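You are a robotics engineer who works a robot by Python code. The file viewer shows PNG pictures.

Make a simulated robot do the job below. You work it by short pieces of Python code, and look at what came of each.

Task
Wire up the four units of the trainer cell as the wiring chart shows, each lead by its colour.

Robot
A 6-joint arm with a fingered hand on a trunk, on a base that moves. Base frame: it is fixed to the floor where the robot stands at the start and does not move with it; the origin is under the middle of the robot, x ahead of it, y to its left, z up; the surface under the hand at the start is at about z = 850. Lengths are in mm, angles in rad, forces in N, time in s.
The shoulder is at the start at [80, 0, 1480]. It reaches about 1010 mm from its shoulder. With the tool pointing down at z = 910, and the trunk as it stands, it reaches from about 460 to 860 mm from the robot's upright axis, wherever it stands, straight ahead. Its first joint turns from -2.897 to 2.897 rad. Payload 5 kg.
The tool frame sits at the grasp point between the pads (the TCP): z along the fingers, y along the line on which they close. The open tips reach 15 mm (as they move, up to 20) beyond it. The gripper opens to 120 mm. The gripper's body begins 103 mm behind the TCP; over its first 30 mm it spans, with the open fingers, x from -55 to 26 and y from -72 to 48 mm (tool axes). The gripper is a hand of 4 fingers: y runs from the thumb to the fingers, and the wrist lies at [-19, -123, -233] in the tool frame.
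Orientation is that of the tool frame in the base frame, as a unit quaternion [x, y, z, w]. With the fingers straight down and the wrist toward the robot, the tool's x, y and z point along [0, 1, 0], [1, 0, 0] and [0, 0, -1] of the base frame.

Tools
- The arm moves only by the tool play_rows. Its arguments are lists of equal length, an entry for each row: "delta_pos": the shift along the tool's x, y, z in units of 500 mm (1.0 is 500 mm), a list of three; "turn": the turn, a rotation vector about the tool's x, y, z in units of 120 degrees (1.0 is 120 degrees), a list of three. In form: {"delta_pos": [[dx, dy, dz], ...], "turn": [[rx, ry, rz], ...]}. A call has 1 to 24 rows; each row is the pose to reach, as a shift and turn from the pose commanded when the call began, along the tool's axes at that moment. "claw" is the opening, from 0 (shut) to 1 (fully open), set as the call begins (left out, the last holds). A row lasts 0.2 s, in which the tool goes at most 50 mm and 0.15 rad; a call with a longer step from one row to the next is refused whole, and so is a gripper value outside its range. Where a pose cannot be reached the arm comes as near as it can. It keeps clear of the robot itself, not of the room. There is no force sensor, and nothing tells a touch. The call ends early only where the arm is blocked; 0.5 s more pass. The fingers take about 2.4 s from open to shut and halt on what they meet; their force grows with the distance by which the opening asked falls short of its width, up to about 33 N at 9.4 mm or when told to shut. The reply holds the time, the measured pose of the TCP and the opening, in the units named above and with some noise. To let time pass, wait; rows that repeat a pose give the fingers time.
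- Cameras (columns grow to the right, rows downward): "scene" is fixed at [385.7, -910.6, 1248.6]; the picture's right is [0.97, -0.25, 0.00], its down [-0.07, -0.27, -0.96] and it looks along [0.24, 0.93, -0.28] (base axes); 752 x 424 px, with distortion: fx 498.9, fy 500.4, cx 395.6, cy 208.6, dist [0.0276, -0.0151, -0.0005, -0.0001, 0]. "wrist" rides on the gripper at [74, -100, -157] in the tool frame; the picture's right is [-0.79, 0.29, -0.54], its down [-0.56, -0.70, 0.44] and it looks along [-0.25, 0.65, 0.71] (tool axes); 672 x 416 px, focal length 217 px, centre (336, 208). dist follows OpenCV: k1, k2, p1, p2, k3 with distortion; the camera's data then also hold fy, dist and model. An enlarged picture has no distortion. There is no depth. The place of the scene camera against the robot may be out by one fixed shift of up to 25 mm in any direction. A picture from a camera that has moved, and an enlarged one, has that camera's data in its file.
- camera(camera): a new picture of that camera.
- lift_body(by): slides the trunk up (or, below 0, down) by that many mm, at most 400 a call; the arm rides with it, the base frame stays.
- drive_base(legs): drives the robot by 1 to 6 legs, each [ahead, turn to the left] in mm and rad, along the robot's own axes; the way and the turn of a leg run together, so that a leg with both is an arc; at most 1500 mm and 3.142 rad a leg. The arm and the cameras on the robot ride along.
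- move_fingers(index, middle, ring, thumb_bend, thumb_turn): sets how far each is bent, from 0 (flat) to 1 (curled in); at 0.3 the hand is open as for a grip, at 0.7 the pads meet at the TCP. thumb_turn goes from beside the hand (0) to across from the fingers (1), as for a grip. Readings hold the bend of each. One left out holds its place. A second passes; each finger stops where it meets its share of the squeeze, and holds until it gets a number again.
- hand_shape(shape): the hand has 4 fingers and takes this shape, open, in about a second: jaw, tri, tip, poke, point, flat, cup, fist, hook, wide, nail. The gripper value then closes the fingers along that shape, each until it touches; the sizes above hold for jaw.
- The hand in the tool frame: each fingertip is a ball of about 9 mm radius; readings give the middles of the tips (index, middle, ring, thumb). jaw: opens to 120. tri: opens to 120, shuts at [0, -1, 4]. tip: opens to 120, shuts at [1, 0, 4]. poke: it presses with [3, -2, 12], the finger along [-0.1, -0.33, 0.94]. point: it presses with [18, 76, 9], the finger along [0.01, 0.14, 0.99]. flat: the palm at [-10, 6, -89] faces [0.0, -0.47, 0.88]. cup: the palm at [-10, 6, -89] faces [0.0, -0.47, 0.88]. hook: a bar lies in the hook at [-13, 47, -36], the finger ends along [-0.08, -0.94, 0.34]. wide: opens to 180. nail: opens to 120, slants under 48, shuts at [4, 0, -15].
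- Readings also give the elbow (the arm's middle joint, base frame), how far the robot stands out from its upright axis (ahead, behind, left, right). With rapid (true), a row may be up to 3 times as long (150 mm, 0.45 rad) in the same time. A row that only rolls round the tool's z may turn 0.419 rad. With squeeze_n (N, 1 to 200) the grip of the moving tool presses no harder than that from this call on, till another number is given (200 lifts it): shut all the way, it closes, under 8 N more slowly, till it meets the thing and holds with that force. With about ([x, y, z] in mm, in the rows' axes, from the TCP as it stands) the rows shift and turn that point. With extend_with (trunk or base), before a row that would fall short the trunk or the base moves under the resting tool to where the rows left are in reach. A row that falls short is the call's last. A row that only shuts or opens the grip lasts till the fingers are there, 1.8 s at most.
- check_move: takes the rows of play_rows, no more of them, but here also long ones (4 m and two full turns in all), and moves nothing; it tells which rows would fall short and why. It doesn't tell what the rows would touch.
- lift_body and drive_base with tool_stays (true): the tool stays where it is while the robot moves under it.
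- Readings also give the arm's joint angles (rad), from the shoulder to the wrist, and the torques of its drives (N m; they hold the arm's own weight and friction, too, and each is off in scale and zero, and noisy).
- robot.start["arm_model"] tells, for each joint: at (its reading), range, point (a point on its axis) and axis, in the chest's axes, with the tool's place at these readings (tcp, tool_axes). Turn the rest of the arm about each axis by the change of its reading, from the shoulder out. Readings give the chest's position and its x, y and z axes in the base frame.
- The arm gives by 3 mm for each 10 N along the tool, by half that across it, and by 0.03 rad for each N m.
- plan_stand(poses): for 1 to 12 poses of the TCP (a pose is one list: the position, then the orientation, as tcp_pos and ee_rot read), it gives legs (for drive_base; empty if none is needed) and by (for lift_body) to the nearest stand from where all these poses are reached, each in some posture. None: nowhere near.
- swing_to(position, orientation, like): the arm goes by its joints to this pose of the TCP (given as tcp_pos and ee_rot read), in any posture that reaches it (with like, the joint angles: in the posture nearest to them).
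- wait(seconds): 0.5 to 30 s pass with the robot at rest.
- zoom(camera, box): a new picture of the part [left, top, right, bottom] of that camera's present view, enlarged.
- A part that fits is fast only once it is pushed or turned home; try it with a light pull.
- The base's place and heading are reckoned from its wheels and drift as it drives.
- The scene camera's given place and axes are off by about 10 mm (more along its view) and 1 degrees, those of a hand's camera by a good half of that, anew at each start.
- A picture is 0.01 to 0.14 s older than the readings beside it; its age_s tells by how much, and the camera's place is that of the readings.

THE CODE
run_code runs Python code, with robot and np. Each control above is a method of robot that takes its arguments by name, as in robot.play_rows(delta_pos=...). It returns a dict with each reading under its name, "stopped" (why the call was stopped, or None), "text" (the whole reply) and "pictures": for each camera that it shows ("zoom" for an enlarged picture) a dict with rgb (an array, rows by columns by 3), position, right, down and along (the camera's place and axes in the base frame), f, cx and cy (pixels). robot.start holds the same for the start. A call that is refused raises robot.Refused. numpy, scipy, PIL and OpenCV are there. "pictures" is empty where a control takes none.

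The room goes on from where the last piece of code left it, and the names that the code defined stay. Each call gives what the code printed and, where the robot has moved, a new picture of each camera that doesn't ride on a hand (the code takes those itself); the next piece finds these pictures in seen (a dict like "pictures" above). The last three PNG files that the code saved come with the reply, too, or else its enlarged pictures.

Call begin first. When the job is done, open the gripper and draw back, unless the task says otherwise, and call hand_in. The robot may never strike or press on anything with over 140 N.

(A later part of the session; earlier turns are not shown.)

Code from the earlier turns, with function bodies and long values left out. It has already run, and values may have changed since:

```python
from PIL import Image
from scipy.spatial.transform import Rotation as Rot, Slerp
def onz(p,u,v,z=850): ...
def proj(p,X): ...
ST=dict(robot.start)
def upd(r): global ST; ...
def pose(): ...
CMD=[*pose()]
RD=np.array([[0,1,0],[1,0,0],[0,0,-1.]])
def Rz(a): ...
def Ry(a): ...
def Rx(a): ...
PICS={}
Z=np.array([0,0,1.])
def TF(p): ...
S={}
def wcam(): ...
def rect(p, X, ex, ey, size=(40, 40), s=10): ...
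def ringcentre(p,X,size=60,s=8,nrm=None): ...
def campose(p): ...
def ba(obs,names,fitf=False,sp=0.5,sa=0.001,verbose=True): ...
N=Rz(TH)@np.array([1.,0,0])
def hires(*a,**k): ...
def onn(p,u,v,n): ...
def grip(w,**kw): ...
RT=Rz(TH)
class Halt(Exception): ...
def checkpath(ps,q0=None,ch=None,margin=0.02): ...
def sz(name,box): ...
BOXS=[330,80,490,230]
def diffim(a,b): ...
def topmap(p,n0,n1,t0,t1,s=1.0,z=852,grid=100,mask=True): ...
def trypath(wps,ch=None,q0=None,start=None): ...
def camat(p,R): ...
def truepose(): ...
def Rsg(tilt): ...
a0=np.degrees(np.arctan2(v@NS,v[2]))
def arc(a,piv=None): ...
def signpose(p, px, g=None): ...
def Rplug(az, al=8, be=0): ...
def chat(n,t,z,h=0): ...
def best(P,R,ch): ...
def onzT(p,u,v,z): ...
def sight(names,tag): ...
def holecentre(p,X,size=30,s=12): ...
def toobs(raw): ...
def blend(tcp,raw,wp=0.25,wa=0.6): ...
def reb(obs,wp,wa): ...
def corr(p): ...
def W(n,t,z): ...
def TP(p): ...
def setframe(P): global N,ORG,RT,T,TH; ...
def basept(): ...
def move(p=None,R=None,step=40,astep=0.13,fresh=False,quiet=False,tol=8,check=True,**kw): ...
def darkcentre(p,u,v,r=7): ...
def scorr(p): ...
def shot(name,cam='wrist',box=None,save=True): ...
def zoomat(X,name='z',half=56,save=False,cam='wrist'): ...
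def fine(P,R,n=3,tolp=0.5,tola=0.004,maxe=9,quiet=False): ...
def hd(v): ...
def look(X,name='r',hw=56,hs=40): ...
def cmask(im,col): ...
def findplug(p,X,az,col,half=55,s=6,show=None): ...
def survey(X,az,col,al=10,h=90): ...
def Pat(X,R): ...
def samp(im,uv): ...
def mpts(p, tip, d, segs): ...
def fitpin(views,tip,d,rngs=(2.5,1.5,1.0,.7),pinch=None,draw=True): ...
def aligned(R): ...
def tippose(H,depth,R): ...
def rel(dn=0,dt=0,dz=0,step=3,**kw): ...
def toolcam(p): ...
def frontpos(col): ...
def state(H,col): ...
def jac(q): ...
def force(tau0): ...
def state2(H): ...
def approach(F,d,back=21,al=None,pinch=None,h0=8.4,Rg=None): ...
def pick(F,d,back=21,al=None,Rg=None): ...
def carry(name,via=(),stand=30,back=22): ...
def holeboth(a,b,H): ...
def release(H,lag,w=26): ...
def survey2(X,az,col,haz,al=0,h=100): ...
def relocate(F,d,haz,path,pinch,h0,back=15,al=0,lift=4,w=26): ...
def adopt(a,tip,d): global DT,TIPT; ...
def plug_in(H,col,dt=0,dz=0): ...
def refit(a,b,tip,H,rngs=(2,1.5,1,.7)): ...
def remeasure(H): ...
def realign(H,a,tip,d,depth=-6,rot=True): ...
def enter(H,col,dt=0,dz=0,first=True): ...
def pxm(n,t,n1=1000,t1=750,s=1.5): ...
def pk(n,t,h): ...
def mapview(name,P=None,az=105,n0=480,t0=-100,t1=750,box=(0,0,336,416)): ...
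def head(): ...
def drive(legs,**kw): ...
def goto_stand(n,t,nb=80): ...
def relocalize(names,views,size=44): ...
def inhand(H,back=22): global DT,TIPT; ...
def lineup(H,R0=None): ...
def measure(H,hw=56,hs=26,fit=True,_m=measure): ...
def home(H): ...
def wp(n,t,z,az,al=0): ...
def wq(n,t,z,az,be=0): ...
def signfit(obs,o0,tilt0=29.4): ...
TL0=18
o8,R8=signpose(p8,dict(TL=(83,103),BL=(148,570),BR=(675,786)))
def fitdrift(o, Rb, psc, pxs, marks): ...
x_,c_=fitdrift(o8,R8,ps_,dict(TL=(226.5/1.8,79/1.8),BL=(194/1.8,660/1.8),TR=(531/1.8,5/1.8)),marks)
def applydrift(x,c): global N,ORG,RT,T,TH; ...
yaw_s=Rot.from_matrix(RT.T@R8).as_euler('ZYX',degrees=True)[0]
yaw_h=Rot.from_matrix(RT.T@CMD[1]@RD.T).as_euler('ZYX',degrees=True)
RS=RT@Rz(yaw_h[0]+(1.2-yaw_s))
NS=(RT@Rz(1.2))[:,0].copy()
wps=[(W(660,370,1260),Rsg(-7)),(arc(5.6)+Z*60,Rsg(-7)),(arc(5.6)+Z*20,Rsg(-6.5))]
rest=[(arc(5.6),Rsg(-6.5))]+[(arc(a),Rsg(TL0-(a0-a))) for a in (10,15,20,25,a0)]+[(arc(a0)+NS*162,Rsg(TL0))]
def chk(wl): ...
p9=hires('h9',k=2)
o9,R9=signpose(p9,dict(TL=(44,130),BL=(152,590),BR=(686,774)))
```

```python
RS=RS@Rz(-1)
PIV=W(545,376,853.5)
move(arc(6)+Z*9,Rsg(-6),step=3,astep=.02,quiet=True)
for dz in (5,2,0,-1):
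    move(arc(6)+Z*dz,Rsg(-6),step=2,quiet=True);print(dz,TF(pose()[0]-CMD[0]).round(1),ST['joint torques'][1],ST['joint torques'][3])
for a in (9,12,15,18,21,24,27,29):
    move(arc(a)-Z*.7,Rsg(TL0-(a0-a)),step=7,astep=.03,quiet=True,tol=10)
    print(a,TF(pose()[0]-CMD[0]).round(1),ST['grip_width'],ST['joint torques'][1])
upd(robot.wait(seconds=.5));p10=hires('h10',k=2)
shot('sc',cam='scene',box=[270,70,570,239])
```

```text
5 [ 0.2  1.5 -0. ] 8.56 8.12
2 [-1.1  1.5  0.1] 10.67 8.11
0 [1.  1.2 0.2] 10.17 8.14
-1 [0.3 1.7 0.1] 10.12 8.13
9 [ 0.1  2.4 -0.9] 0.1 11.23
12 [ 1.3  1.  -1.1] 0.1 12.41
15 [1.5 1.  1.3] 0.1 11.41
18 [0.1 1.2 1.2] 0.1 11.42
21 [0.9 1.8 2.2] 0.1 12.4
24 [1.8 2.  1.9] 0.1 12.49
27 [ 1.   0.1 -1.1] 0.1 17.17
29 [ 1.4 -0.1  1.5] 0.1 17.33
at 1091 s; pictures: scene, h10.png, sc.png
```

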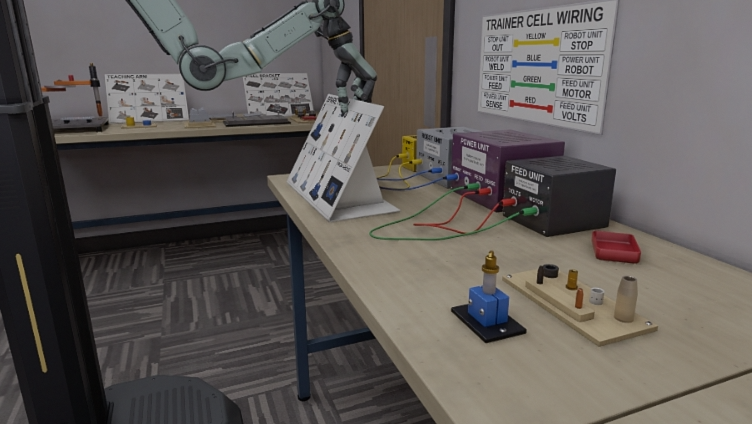

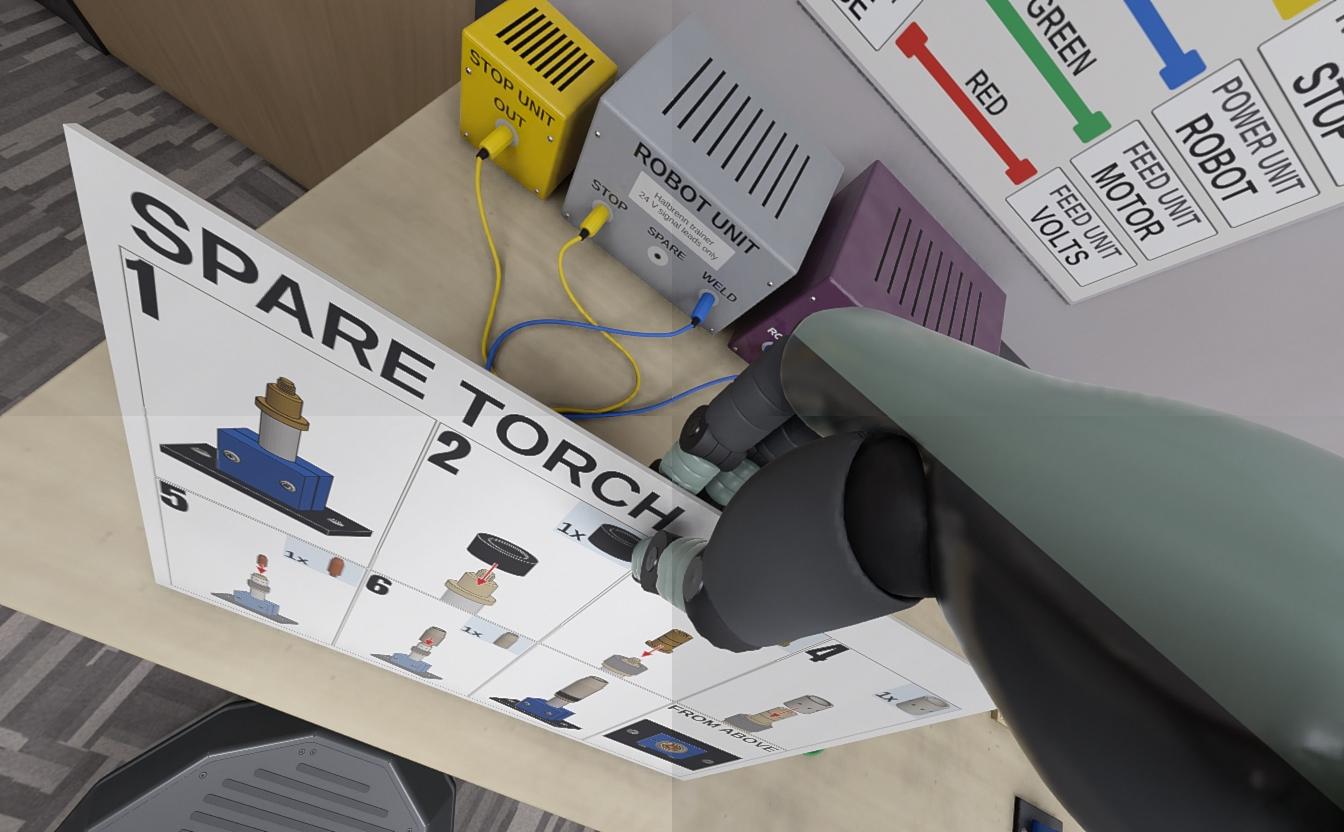

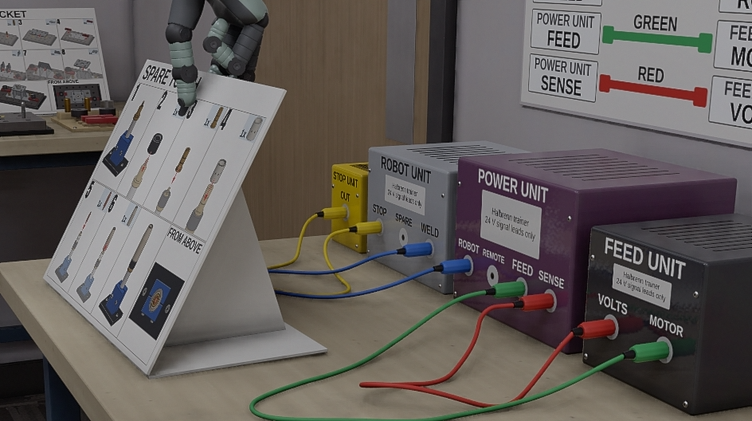

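```python
o10,R10=signpose(p10,dict(TL=(63,125),BL=(156,582),BR=(681,780)));print(TP(o10))
Gd=arc(a0-.1)-Z*1.0
move(Gd,Rsg(TL0),step=3,astep=.02,quiet=True);print(TP(pose()[0]),TF(pose()[0]-CMD[0]).round(1))
for s_ in (15,35,55,70):
    move(Gd+N*s_,step=4,quiet=True);print(s_,TF(pose()[0]-CMD[0]).round(1),ST['joint torques'][1],ST['joint torques'][5])
upd(robot.wait(seconds=.5));p11=hires('h11',k=2)
shot('sc',cam='scene',box=[300,100,540,235]);
```

```text
bottom mid [553.351 380.409 858.524] yaw,tilt,roll [ 1.501 29.038  0.014] grip in board [  2.298   0.083 269.137] res [-0.   0.8 -1.6 -2.   2.2  0.3 -0.3]
[546.011 375.619 858.524]
[ 682.693  379.789 1089.8  ] [0.5 0.9 1.2]
15 [1.  2.1 1.8] 19.1 0.79
35 [1.3 0.1 1.6] 19.74 0.94
55 [0.4 0.7 0.3] 22.16 1.21
70 [-1.3  2.3  2.1] 21.31 1.1
at 1097 s; pictures: scene, h11.png, sc.png
```

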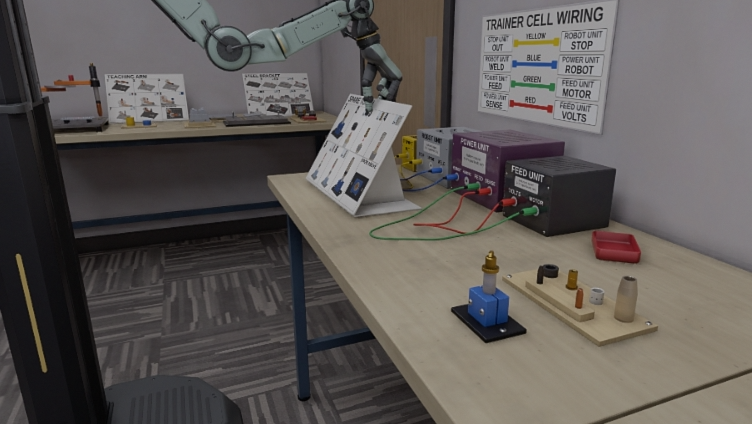

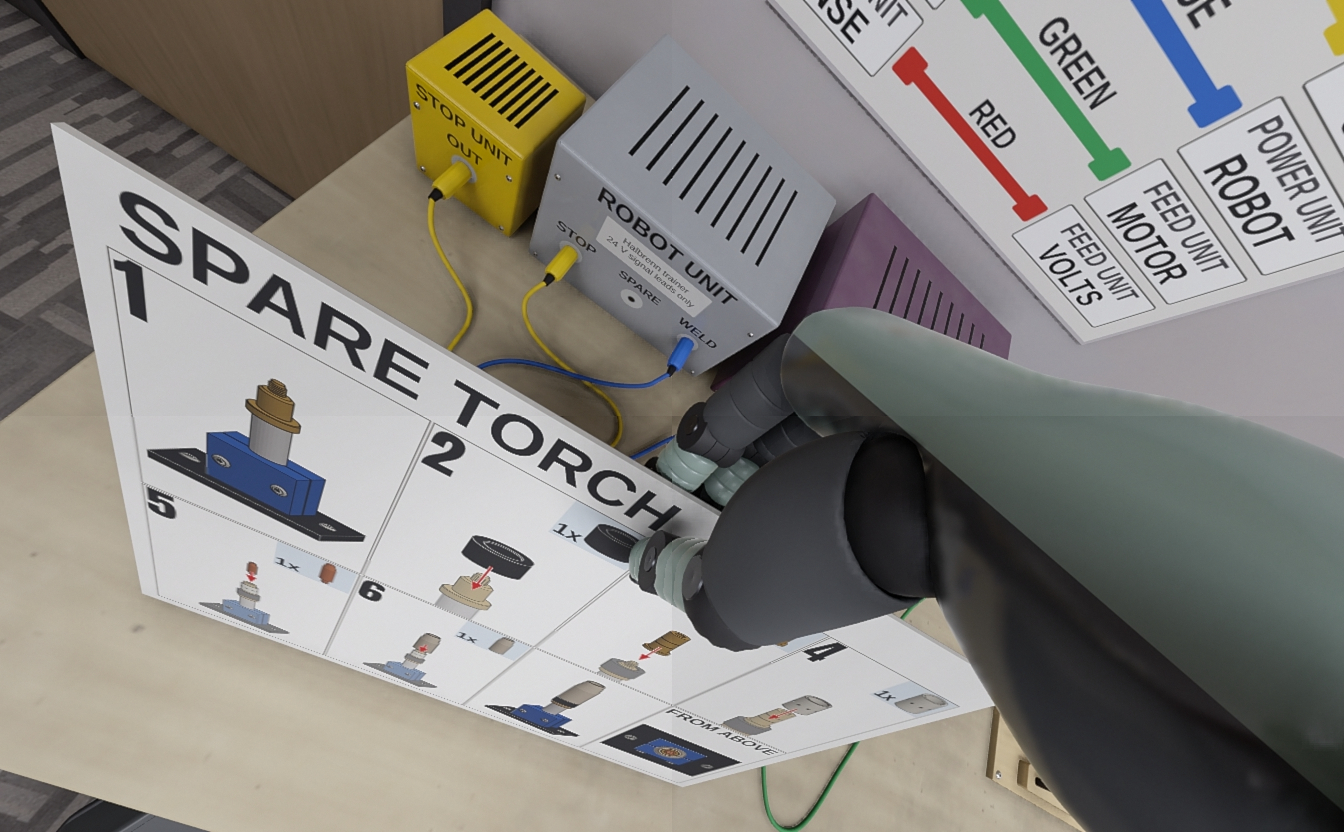

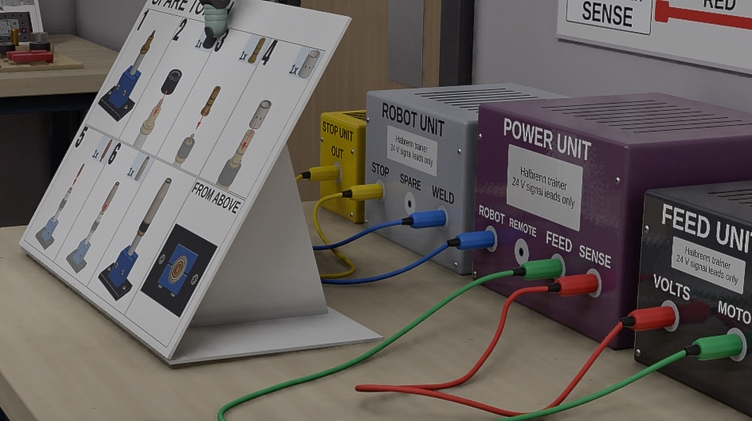

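```python
o11,R11=signpose(p11,dict(TL=(51,123),BL=(141,592),BR=(682,787)));print(TP(o11))
for s_ in (85,100,115):
    move(Gd+N*s_-Z*1,step=4,quiet=True);print(s_,TF(pose()[0]-CMD[0]).round(1),ST['joint torques'][1],ST['joint torques'][5])
upd(robot.wait(seconds=.5));p12=hires('h12',k=2)
shot('sc',cam='scene',box=[340,120,520,221]);
```

```text
bottom mid [614.816 382.5   863.119] yaw,tilt,roll [ 2.099 31.631 -0.032] grip in board [  2.413  -1.665 268.92 ] res [-0.   0.3 -0.7 -0.8  1.   0.1 -0.1]
[607.477 377.71  863.119]
85 [-0.6  1.8  5.9] 17.94 1.33
clock: 1099.8
tcp_pos: [724.9, 494.5, 1095.3]
ee_rot: [0.656, 0.739, -0.117, -0.105]
grip_width: 0.1
shape: tri
bend: [0.7, 0.71, 1.0, 0.69, 1.0]
fingertips: [[12.6, 6.1, 5.0], [-9.9, 5.9, 4.3], [-32.9, -5.3, -75.6], [0.5, -10.8, 3.2]]
joint angles: [0.03, 0.688, 0.0, 1.25, 0.005, -1.609, -0.009]
joint torques: [0.58, 16.78, 0.98, 5.06, -0.77, 1.48, 0.24]
elbow: [358.2, 435.3, 1270.0]
joints allow a turn about the tool's z of: [1.396, -1.047]
trunk travel left (down, up): [-837.0, 3.0]
robot x, y, heading: [-10.4, 387.6, 0.14]
stands out: [823.0, 296.0, 338.0, 338.0]
chest position: [-11.5, 389.6, 1556.8]
chest axes: [[0.9902, 0.1397, 0.0019], [-0.1397, 0.9902, -0.0004], [-0.0019, 0.0001, 1.0]]
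Traceback (most recent call last):
  File "code166", line 3, in <module>
    move(Gd+N*s_-Z*1,step=4,quiet=True);print(s_,TF(pose()[0]-CMD[0]).round(1),ST['joint torques'][1],ST['joint torques'][5])
    ~~~~^^^^^^^^^^^^^^^^^^^^^^^^^^^^^^^
  File "code53", line 31, in move
    print(r['text']);sync();raise Halt('fell short')
                            ^^^^^^^^^^^^^^^^^^^^^^^^
Halt: fell short
at 1100 s; pictures: scene
```

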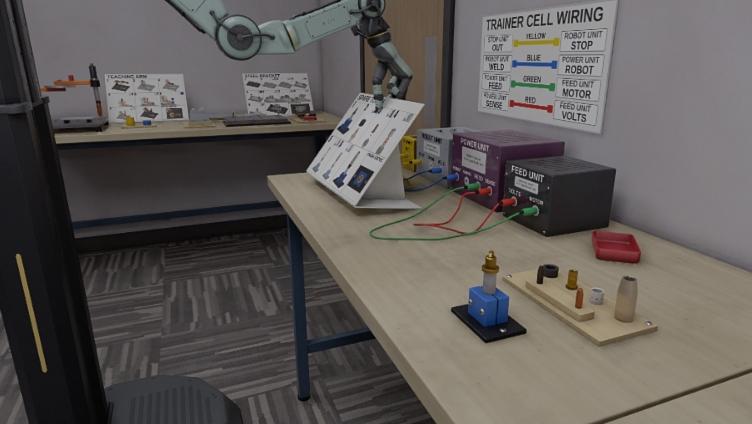

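```python
p12=hires('h12',k=2)
shot('sc',cam='scene',box=[300,80,540,215]);print(TP(pose()[0]),TP(CMD[0]))
```

```text
[ 780.7   381.22 1095.3 ] [ 780.7   381.22 1095.3 ]
at 1100 s; pictures: h12.png, sc.png
```

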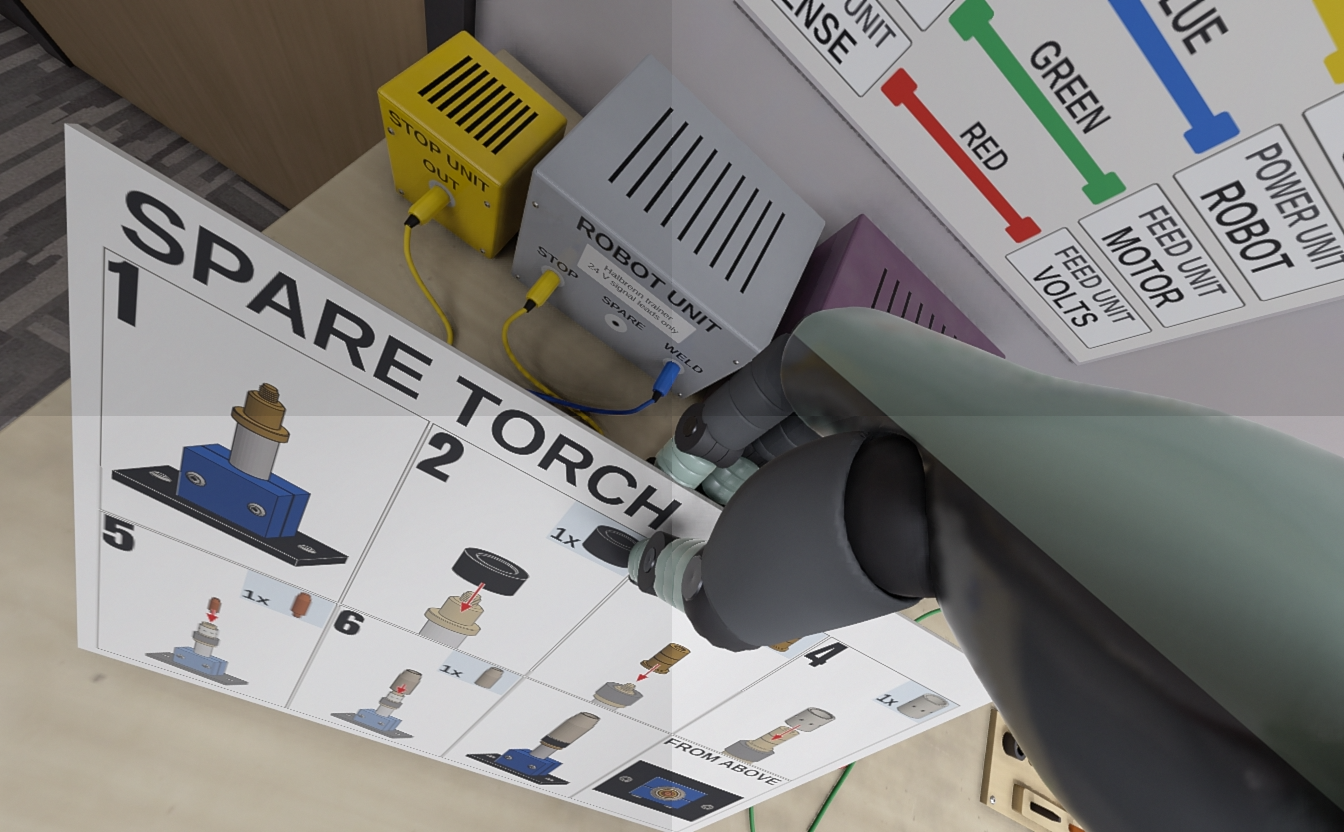

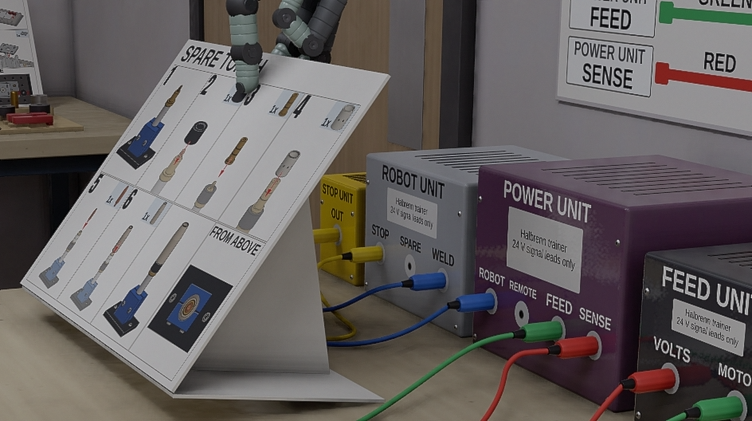

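```python
o12,R12=signpose(p12,dict(TL=(64,124),BL=(78,647),BR=(676,834)));print(TP(o12))
CMD[0],CMD[1]=Gd+N*100-Z*1,Rsg(TL0)
for s_,dz in ((92,5),(82,4),(72,2.5),(65,1),(62,0.5)):
    move(Gd+N*s_+Z*dz,step=3,quiet=True,tol=15,check=False);print(s_,TP(pose()[0]).round(1),TF(pose()[0]-CMD[0]).round(1),ST['joint torques'][1],ST['joint torques'][5])
upd(robot.wait(seconds=.5));p13=hires('h13',k=2)
shot('sc',cam='scene',box=[300,80,540,215]);
```

```text
bottom mid [618.399 382.268 885.537] yaw,tilt,roll [ 2.426 38.604  0.408] grip in board [  2.387  -1.046 269.86 ] res [ 0.   1.5 -2.7 -3.3  4.  -0.1  0.4]
[611.06  377.478 885.537]
92 [ 774.6  379.3 1094.2] [0.4 0.4 0.6] 23.83 0.81
82 [ 764.2  380.4 1093.2] [0.  1.5 0.6] 22.7 0.86
72 [ 755.7  379.9 1094.9] [1.5 1.  3.8] 19.98 0.3
65 [ 748.6  379.6 1091.9] [1.5 0.7 2.3] 18.06 0.24
62 [ 746.5  379.3 1092.6] [2.3 0.4 3.5] 17.92 0.27
at 1106 s; pictures: scene, h13.png, sc.png
```

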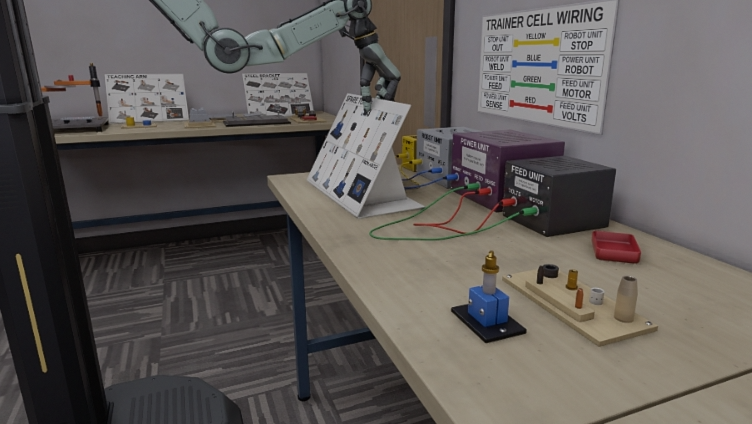

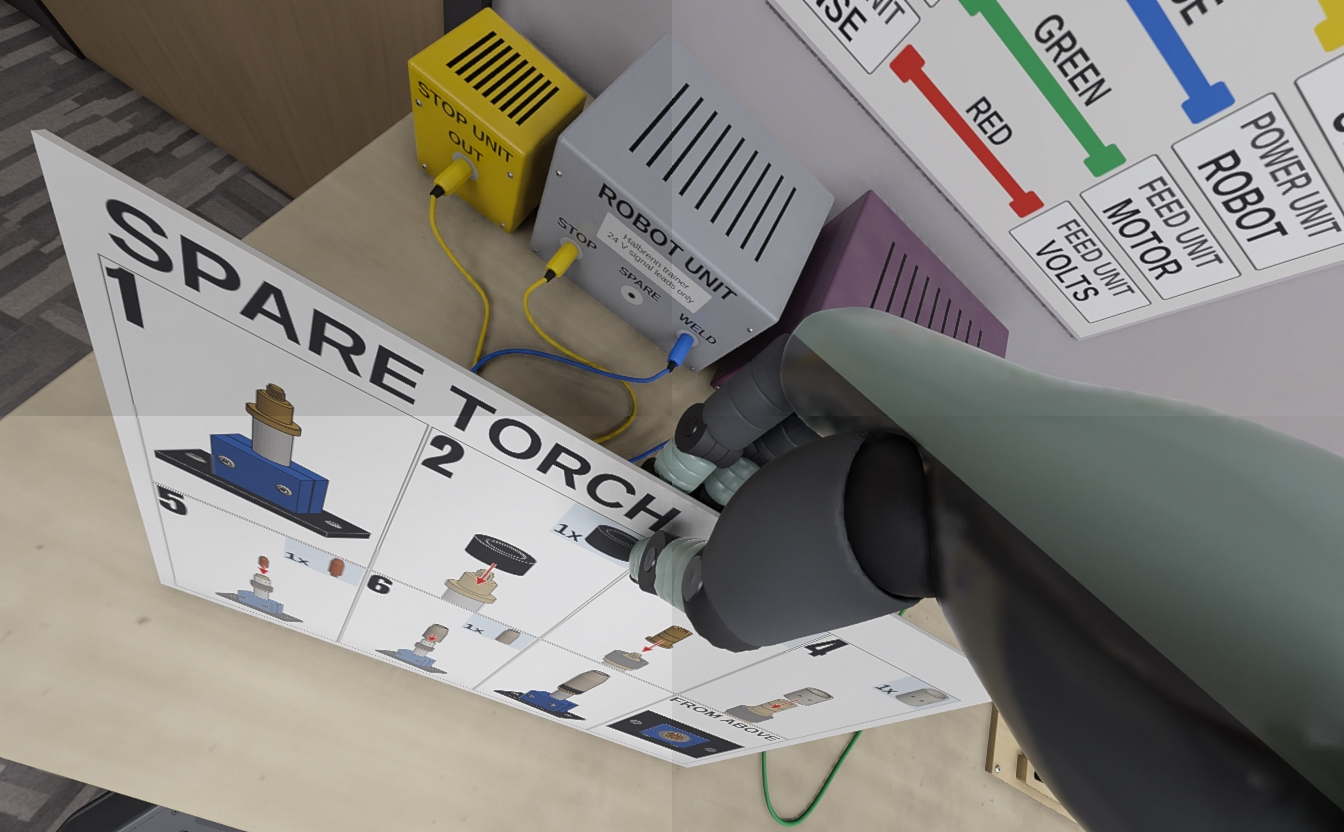

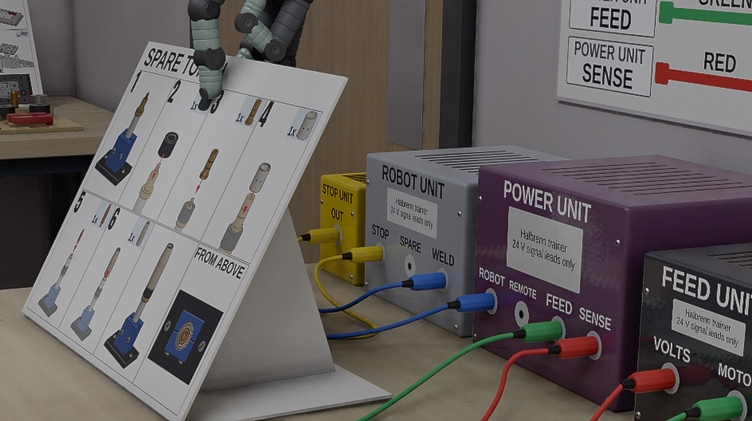

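```python
o13,R13=signpose(p13,dict(TL=(31,131),BL=(161,583),BR=(686,768)));print(TP(o13))
tl=Rot.from_matrix(RT.T@R13).as_euler('ZYX',degrees=True)[1];da=np.radians(30.0-tl);print(da*236,-da*137)
tgt=pose()[0]+N*(da*236)-Z*(da*137);print(TP(tgt),TF(tgt-CMD[0]))
move(CMD[0]+N*np.clip(da*236+1.5,0,9)-Z*np.clip(da*137-3,-2,3),step=2,quiet=True,check=False)
print(TP(pose()[0]),TF(pose()[0]-CMD[0]))
grip(14,squeeze_n=200);upd(robot.wait(seconds=.6));grip(50);upd(robot.wait(seconds=.8))
UPB=RT@Ry(29.7)@Z
move(CMD[0]+UPB*70,Rsg(12),step=10,astep=.04)
upd(robot.wait(seconds=.5));p14=hires('h14',k=2)
shot('sc',cam='scene',box=[300,80,540,215]);
```

```text
bottom mid [620.595 379.248 858.333] yaw,tilt,roll [ 2.719 29.191 -0.237] grip in board [  2.36   -2.328 269.036] res [-0.   0.6 -1.3 -1.6  1.8  0.3 -0.3]
[613.255 374.457 858.333]
3.3334007773613696 -1.935067400417405
[ 749.595  379.214 1090.465] [5.407 0.34  1.317]
[ 748.78   380.568 1091.8  ] [-0.24   1.694  1.587]
at [ 782.948  380.694 1152.   ] err [-0.755  1.821  0.983] ang 0.002 q [0.031, 0.665, 0.0, 1.456, 0.002, -1.682, -0.009] w 48.7
at 1113 s; pictures: scene, h14.png, sc.png
```

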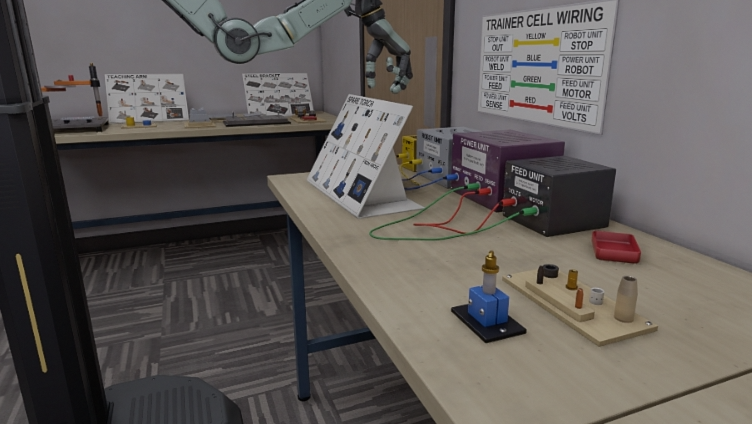

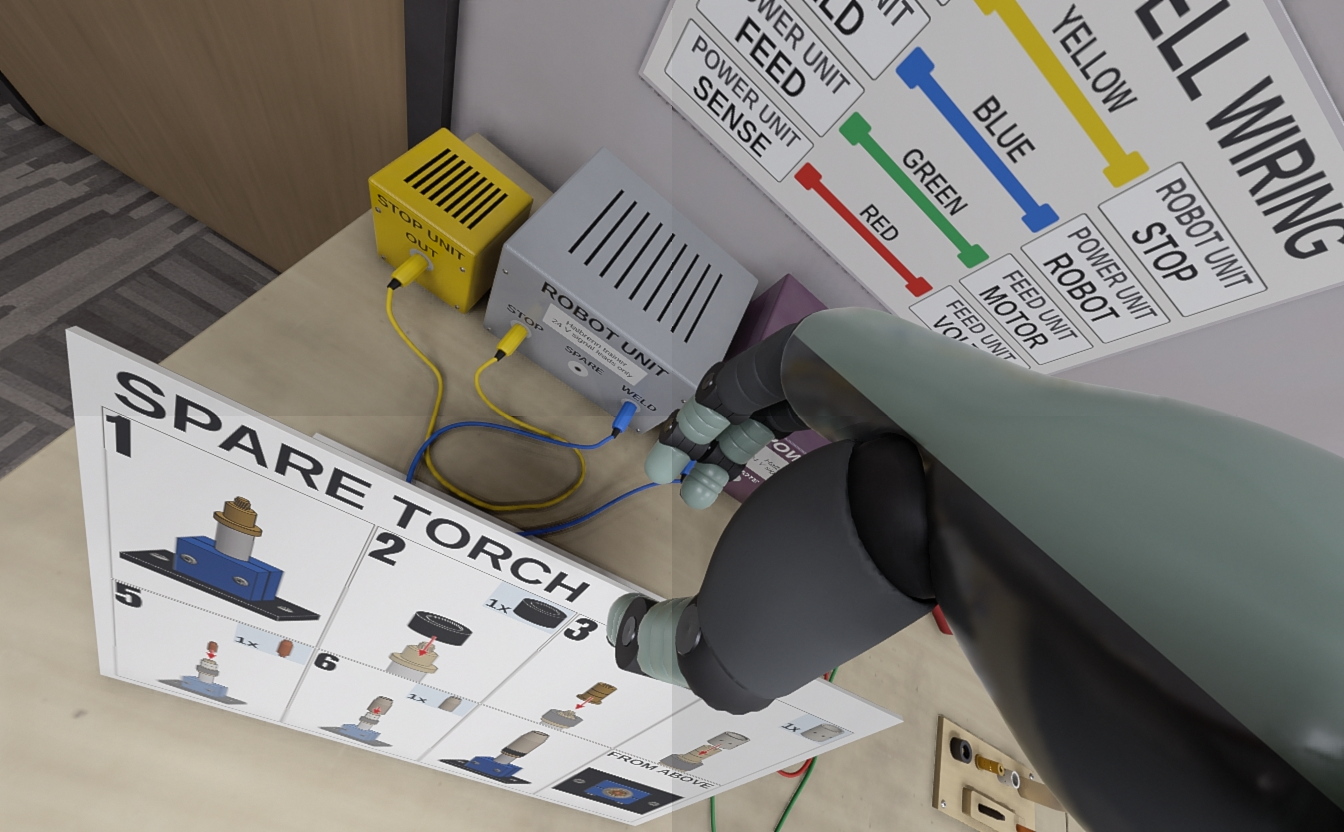

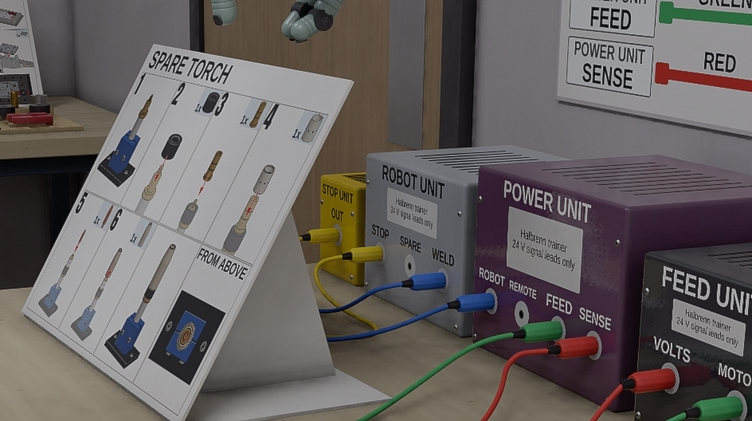

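```python
px14=dict(TL=(65,331),BL=(100,674),BR=(634,826),TR=(901,721))
o14,R14=signfit([(p14,px14)],W(615,375,858))
for P,R in [(W(840,370,1185),Rsg(20))]:
    print(trypath([(P,R)]));move(P,R,step=20,tol=12)
upd(robot.wait(seconds=.5));p15=hires('h15',k=2)
```

```text
bottom mid [612.952 375.041 857.292] yaw,tilt,roll [ 2.906 30.085 -0.015] top mid [ 761.637  382.665 1114.282] res [ 0.1  0.2 -0.6 -0.7  1.5  0.1 -0.6  0.2]
(True, array([ 0.042,  0.959,  0.   ,  0.992,  0.006, -1.655, -0.02 ]))
at [ 840.466  371.089 1185.   ] err [0.466 1.089 0.   ] ang 0.006 q [0.04, 0.962, 0.0, 0.988, 0.005, -1.656, -0.019] w 48.7
at 1115 s; pictures: scene, h15.png
```

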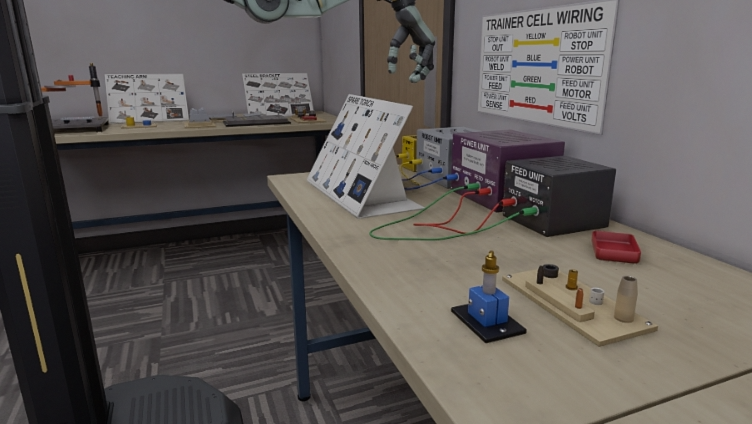

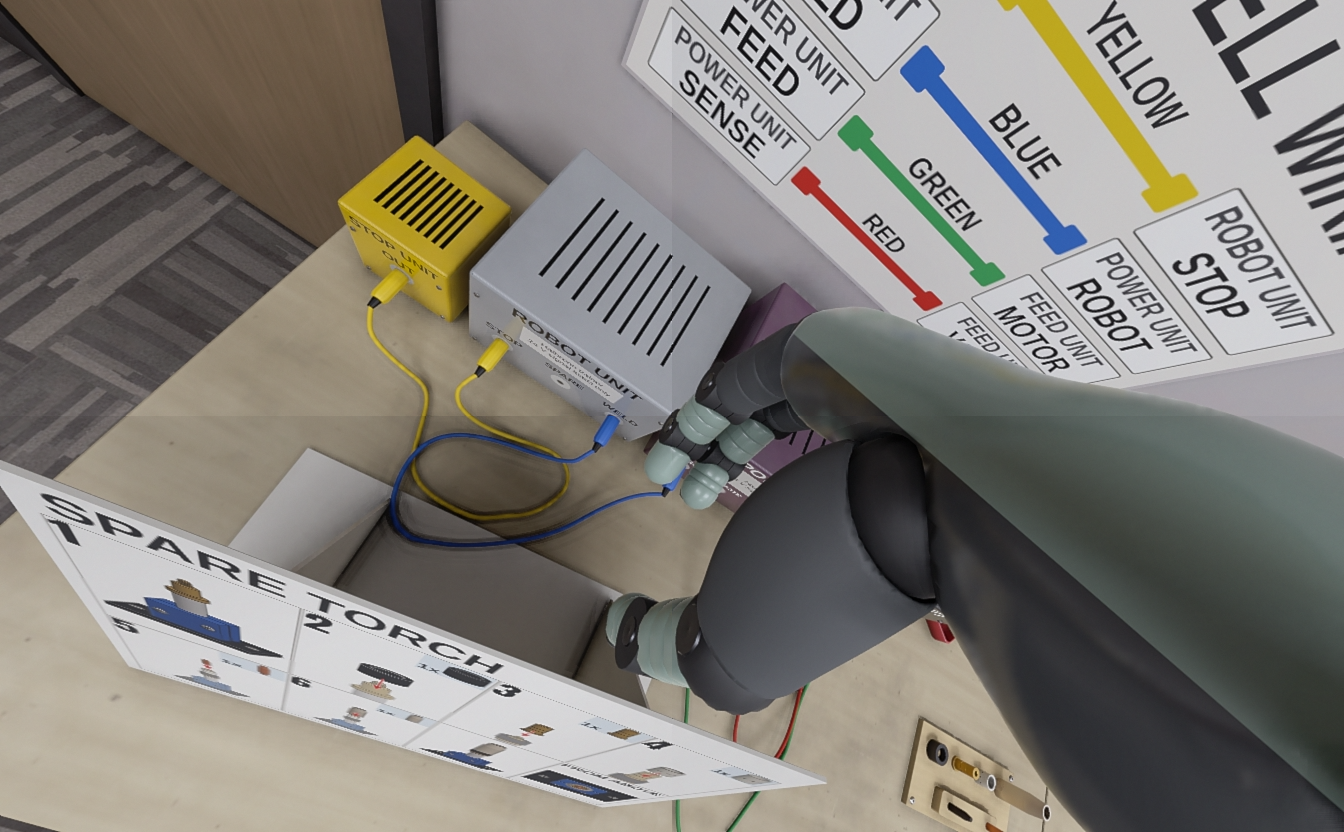

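```python
wps=[(W(700,372,1185),Rsg(0)),(W(580,375,1150),Rsg(-10)),(W(570,375,980),Rsg(0)),(W(570,375,930),Rplug(45,5)),(W(575,375,905),Rplug(0,10))]
print(trypath(wps+[(W(590,375,873),Rplug(0,10)),(W(715,375,873),Rplug(0,10))]))
for P,R in wps: move(P,R,step=25,tol=12)
grip(120,squeeze_n=200);upd(robot.wait(seconds=1.5));print(ST['fingertips'],ST['grip_width'])
tp,tR=truepose()
for f_ in ST['fingertips']: print(TP(tp+tR@np.array(f_)).round(1))
shot('w')
```

```text
(True, array([-0.215,  0.496,  0.   ,  0.834, -0.681, -1.373,  1.996]))
at [ 698.594  373.052 1186.3  ] err [-1.406  1.052  1.3  ] ang 0.006 q [0.056, 0.401, 0.0, 1.986, 0.024, -1.74, -0.021] w 48.7
at [ 581.543  375.478 1150.1  ] err [1.543 0.478 0.1  ] ang 0.008 q [0.066, -0.026, 0.0, 2.367, 0.026, -1.52, -0.033] w 48.7
at [570.699 378.051 978.8  ] err [ 0.699  3.051 -1.2  ] ang 0.004 q [0.059, -0.113, 0.0, 1.986, 0.023, -1.225, -0.038] w 48.8
at [571.122 376.778 930.5  ] err [1.122 1.778 0.5  ] ang 0.004 q [-0.161, -0.099, 0.0, 1.817, -0.489, -1.278, 1.011] w 48.8
at [576.623 376.389 905.5  ] err [1.623 1.389 0.5  ] ang 0.005 q [-0.291, 0.084, 0.0, 1.531, -0.67, -1.646, 1.878] w 48.8
[[12.1, 67.6, 2.6], [-11.0, 69.5, 4.2], [-32.5, -8.4, -65.2], [0.1, -70.3, 1.9]] 113.1
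[588.1 307.6 904.5]
[565.6 305.7 899. ]
[532.5 383.7 963.5]
[576.1 445.5 902.8]
at 1132 s; pictures: scene, w.png
```

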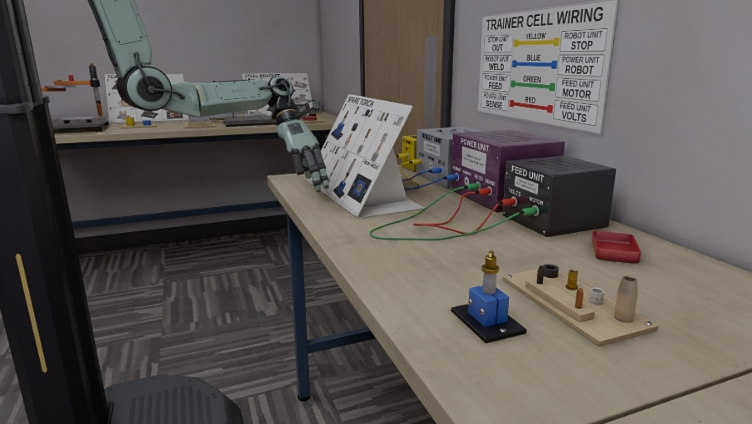

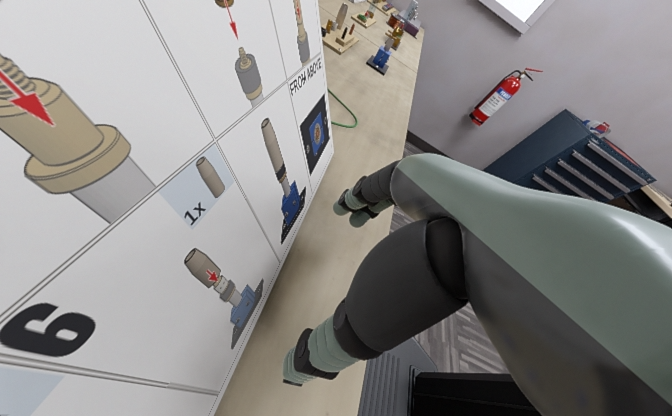

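```python
Rp=Rplug(-3.3,10)
move(W(588,375,873.5),Rp,step=10);fine(W(588,375,873.5),Rp,n=2)
for n_ in (600,610,620,635,650,662):
    move(W(n_,375,873.5),Rp,step=4,quiet=True);print(n_,TF(pose()[0]-CMD[0]).round(1),ST['joint torques'][4:7],ST['fingertips'][0],ST['fingertips'][3])
upd(robot.wait(seconds=.5))
shot('w');shot('sc',cam='scene',box=[300,80,540,215]);
```

```text
at [588.586 375.978 873.2  ] err [ 0.586  0.978 -0.3  ] ang 0.004 q [-0.283, 0.141, 0.0, 1.367, -0.66, -1.59, 1.984] w 113.1
fine err [-0.585  0.399  0.126] [ 0.252 -0.578  5.722]
600 [-0.3  0.1 -0.6] [-1.25, 0.01, 0.48] [12.1, 67.6, 2.6] [0.1, -70.3, 1.9]
610 [ 1.6 -0.5  0.4] [-1.3, 0.3, 0.48] [12.1, 67.6, 2.6] [-0.8, -70.3, 2.8]
620 [-0.6  0.5  1.3] [-1.29, 0.34, 0.51] [11.4, 67.7, 4.0] [0.2, -67.7, 1.8]
635 [ 0.1 -0.5  2.2] [-1.44, 0.37, 0.52] [11.4, 67.7, 4.0] [0.9, -66.2, 2.0]
650 [-0.5 -0.5  1.4] [-1.24, 0.59, 0.47] [10.9, 61.3, 6.0] [0.2, -65.0, 1.9]
662 [-0.   0.5  1. ] [-1.36, 0.39, 0.52] [10.9, 67.9, 4.8] [0.8, -65.5, 1.7]
at 1152 s; pictures: scene, w.png, sc.png
```

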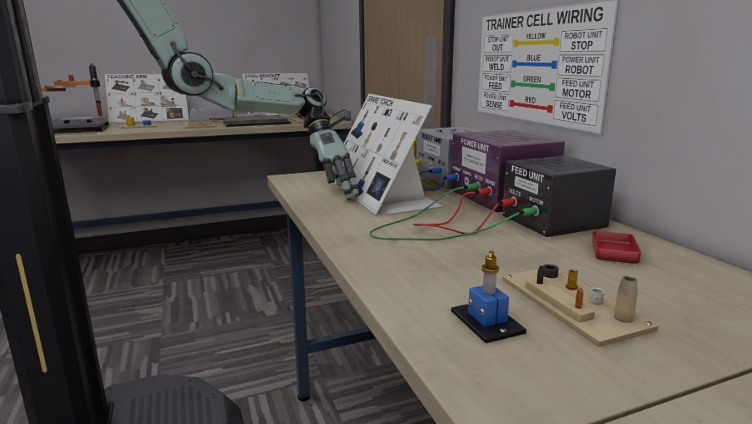

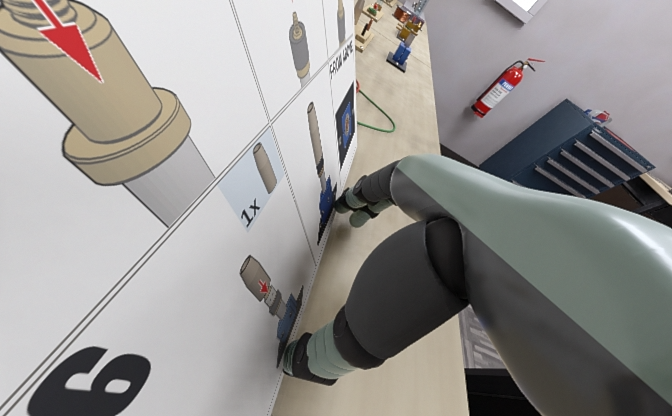

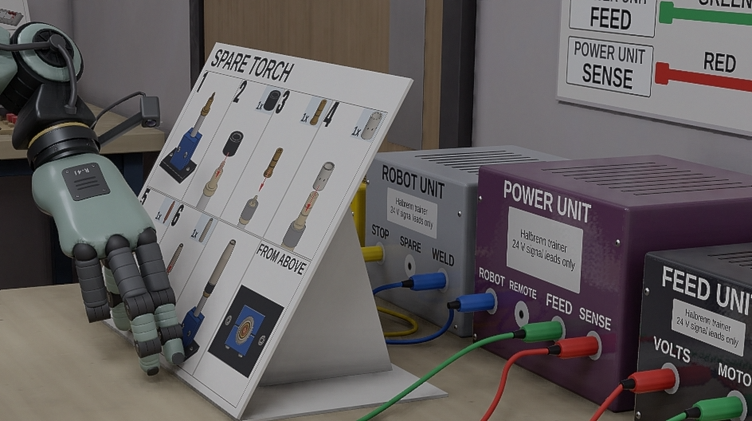

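```python
for n_ in (675,687):
    move(W(n_,375,873.5),Rp,step=4,quiet=True);print(n_,TF(pose()[0]-CMD[0]).round(1),ST['joint torques'][4:7],ST['fingertips'][0],ST['fingertips'][3])
ref=PICS['ref']['rgb'] if isinstance(PICS['ref'],dict) else PICS['ref']
cur=sz('cur',BOXS)
Image.fromarray(np.hstack([ref,cur,diffim(ref,cur)])).save('r.png')
shot('sc',cam='scene',box=[390,140,510,207.6]);
```

```text
675 [1.3 2.3 0.6] [-1.41, 0.38, 0.48] [11.2, 67.9, 4.0] [0.5, -66.3, 2.1]
687 [0.3 0.5 0.6] [-1.25, 0.35, 0.41] [12.3, 62.4, 6.4] [0.5, -66.3, 2.1]
at 1160 s; pictures: scene, sc.png
```

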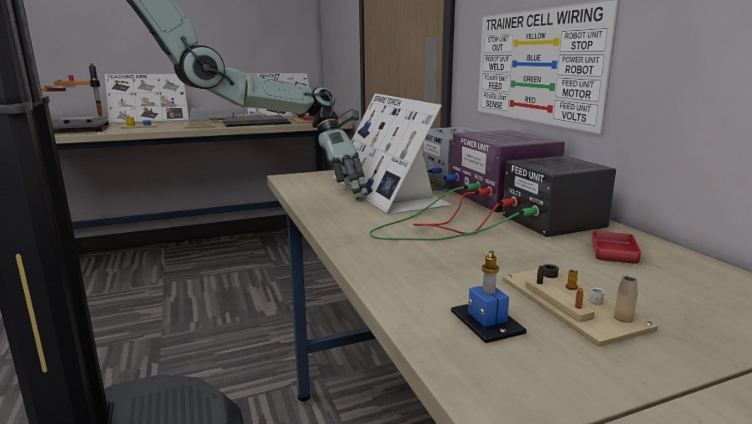

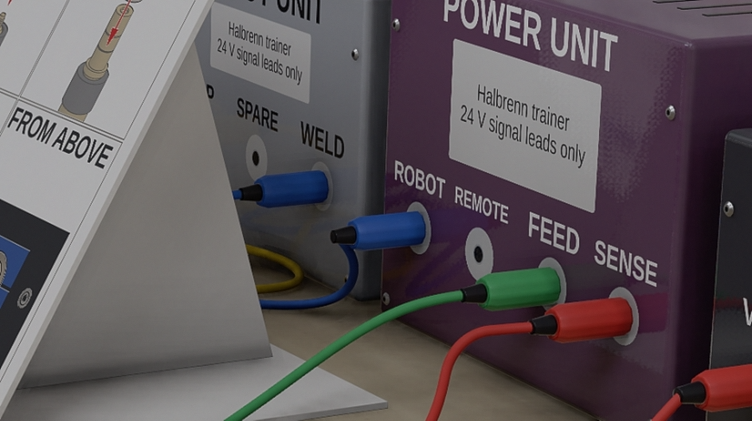

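View r.png

```text
The path r.png is not an absolute path, it should start with `/`. Maybe you meant /r.png?
```

```python
print(ref.shape,cur.shape)
Image.fromarray(np.hstack([ref,cur,diffim(ref,cur)])).save('cmp.png')
```

```text
(421, 752, 3) (421, 752, 3)
at 1160 s; pictures: none, as the robot has not moved
```

```python
Image.fromarray(np.vstack([ref,diffim(ref,cur)])).save('r.png')
```

```text
at 1160 s; pictures: r.png
```

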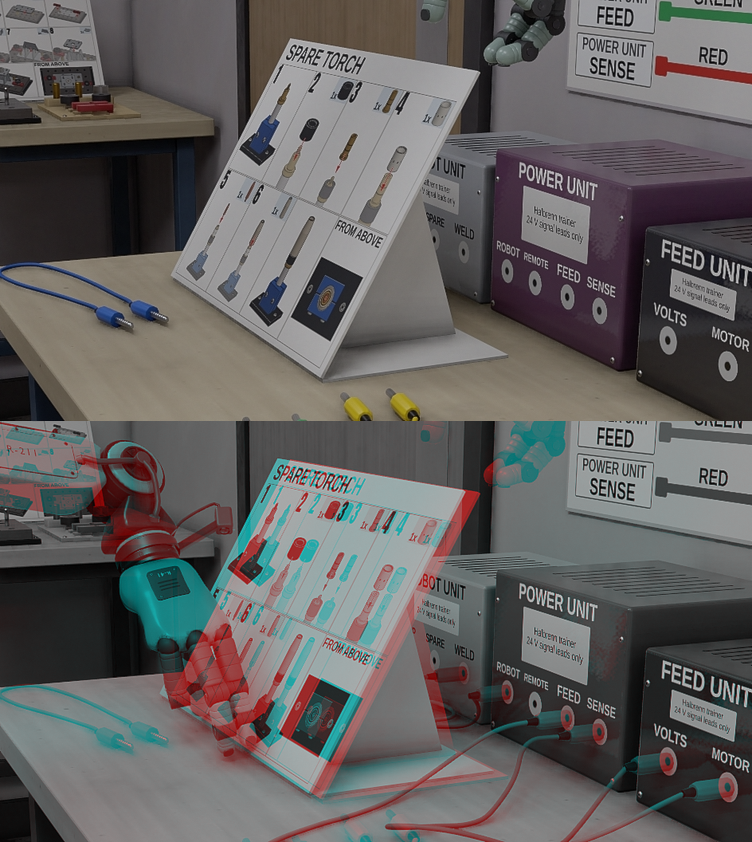

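```python
move(W(694,375,873.5),Rp,step=3,quiet=True);print(TF(pose()[0]-CMD[0]).round(1))
move(W(660,375,880),Rp,step=8);move(W(620,375,920),Rp,step=20)
grip(40,squeeze_n=200);upd(robot.wait(seconds=1))
wps=[(W(600,375,960),Rplug(45,5)),(W(600,375,1050),Rsg(0)),(W(660,375,1190),Rsg(-5))]
print(trypath(wps))
for P,R in wps: move(P,R,step=25,tol=12)
cur=sz('cur',BOXS);Image.fromarray(np.vstack([cur,diffim(ref,cur)])).save('r.png')
drive([[175-basept()[0],0]])
```

```text
[1.3 1.8 1.5]
at [661.079 376.338 879.5  ] err [ 1.079  1.338 -0.5  ] ang 0.005 q [-0.243, 0.33, 0.0, 1.121, -0.665, -1.515, 1.981] w 118.6
at [619.135 377.636 920.6  ] err [-0.865  2.636  0.6  ] ang 0.008 q [-0.264, 0.204, 0.0, 1.421, -0.665, -1.667, 1.89] w 118.6
(True, array([ 0.058,  0.277,  0.   ,  2.16 ,  0.025, -1.705, -0.024]))
at [599.714 374.677 960.4  ] err [-0.286 -0.323  0.4  ] ang 0.004 q [-0.143, -0.026, 0.0, 1.831, -0.468, -1.346, 0.951] w 39.9
at [ 599.418  375.427 1052.3  ] err [-0.582  0.427  2.3  ] ang 0.009 q [0.068, 0.003, 0.0, 2.079, 0.033, -1.433, -0.047] w 39.9
at [ 659.199  376.609 1191.3  ] err [-0.801  1.609  1.3  ] ang 0.007 q [0.058, 0.279, 0.0, 2.164, 0.03, -1.712, -0.024] w 39.9
base [173.482 383.988   0.   ] head -0.5 None tcp [ 792.924  374.204 1192.4  ] 39.9
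at 1176 s; pictures: scene, r.png
```

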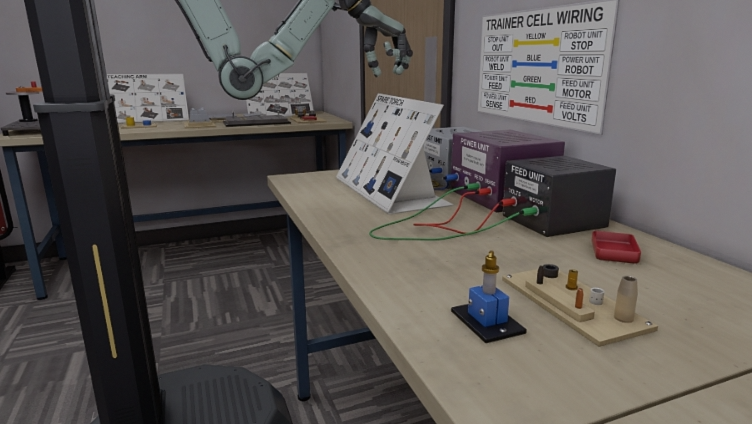

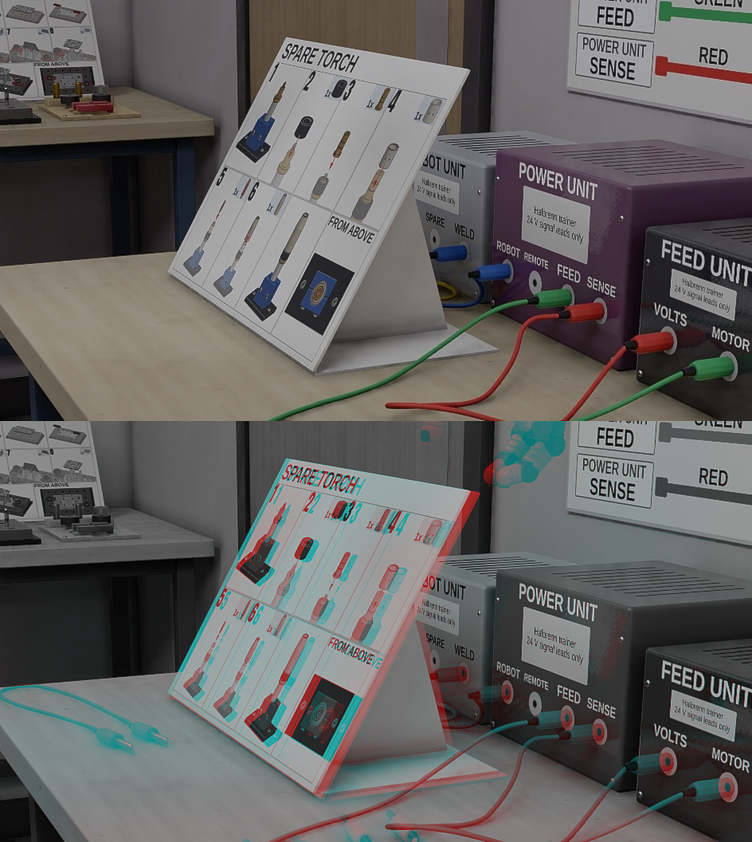

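```python
def campose(n,t,z,R): return W(n,t,z)-R@np.array([74,-100,-157.])
RS=RT.copy()
for tl in (20,15,10):
    R=Rsg(tl);P=campose(935,560,1345,R);print(tl,TP(P),trypath([(W(880,430,1190),Rsg(5)),(P,R),(campose(935,350,1345,R),R)]))
```

```text
20 [ 975.272  486.    1163.266] (True, array([ 0.177,  0.988,  0.   ,  0.857,  0.053, -1.556, -0.175]))
15 [ 990.958  486.    1167.468] (True, array([ 0.179,  0.962,  0.   ,  0.912,  0.068, -1.498, -0.176]))
10 [1006.218  486.    1173.02 ] (True, array([ 0.181,  0.937,  0.   ,  0.961,  0.084, -1.437, -0.177]))
at 1176 s; pictures: none, as the robot has not moved
```

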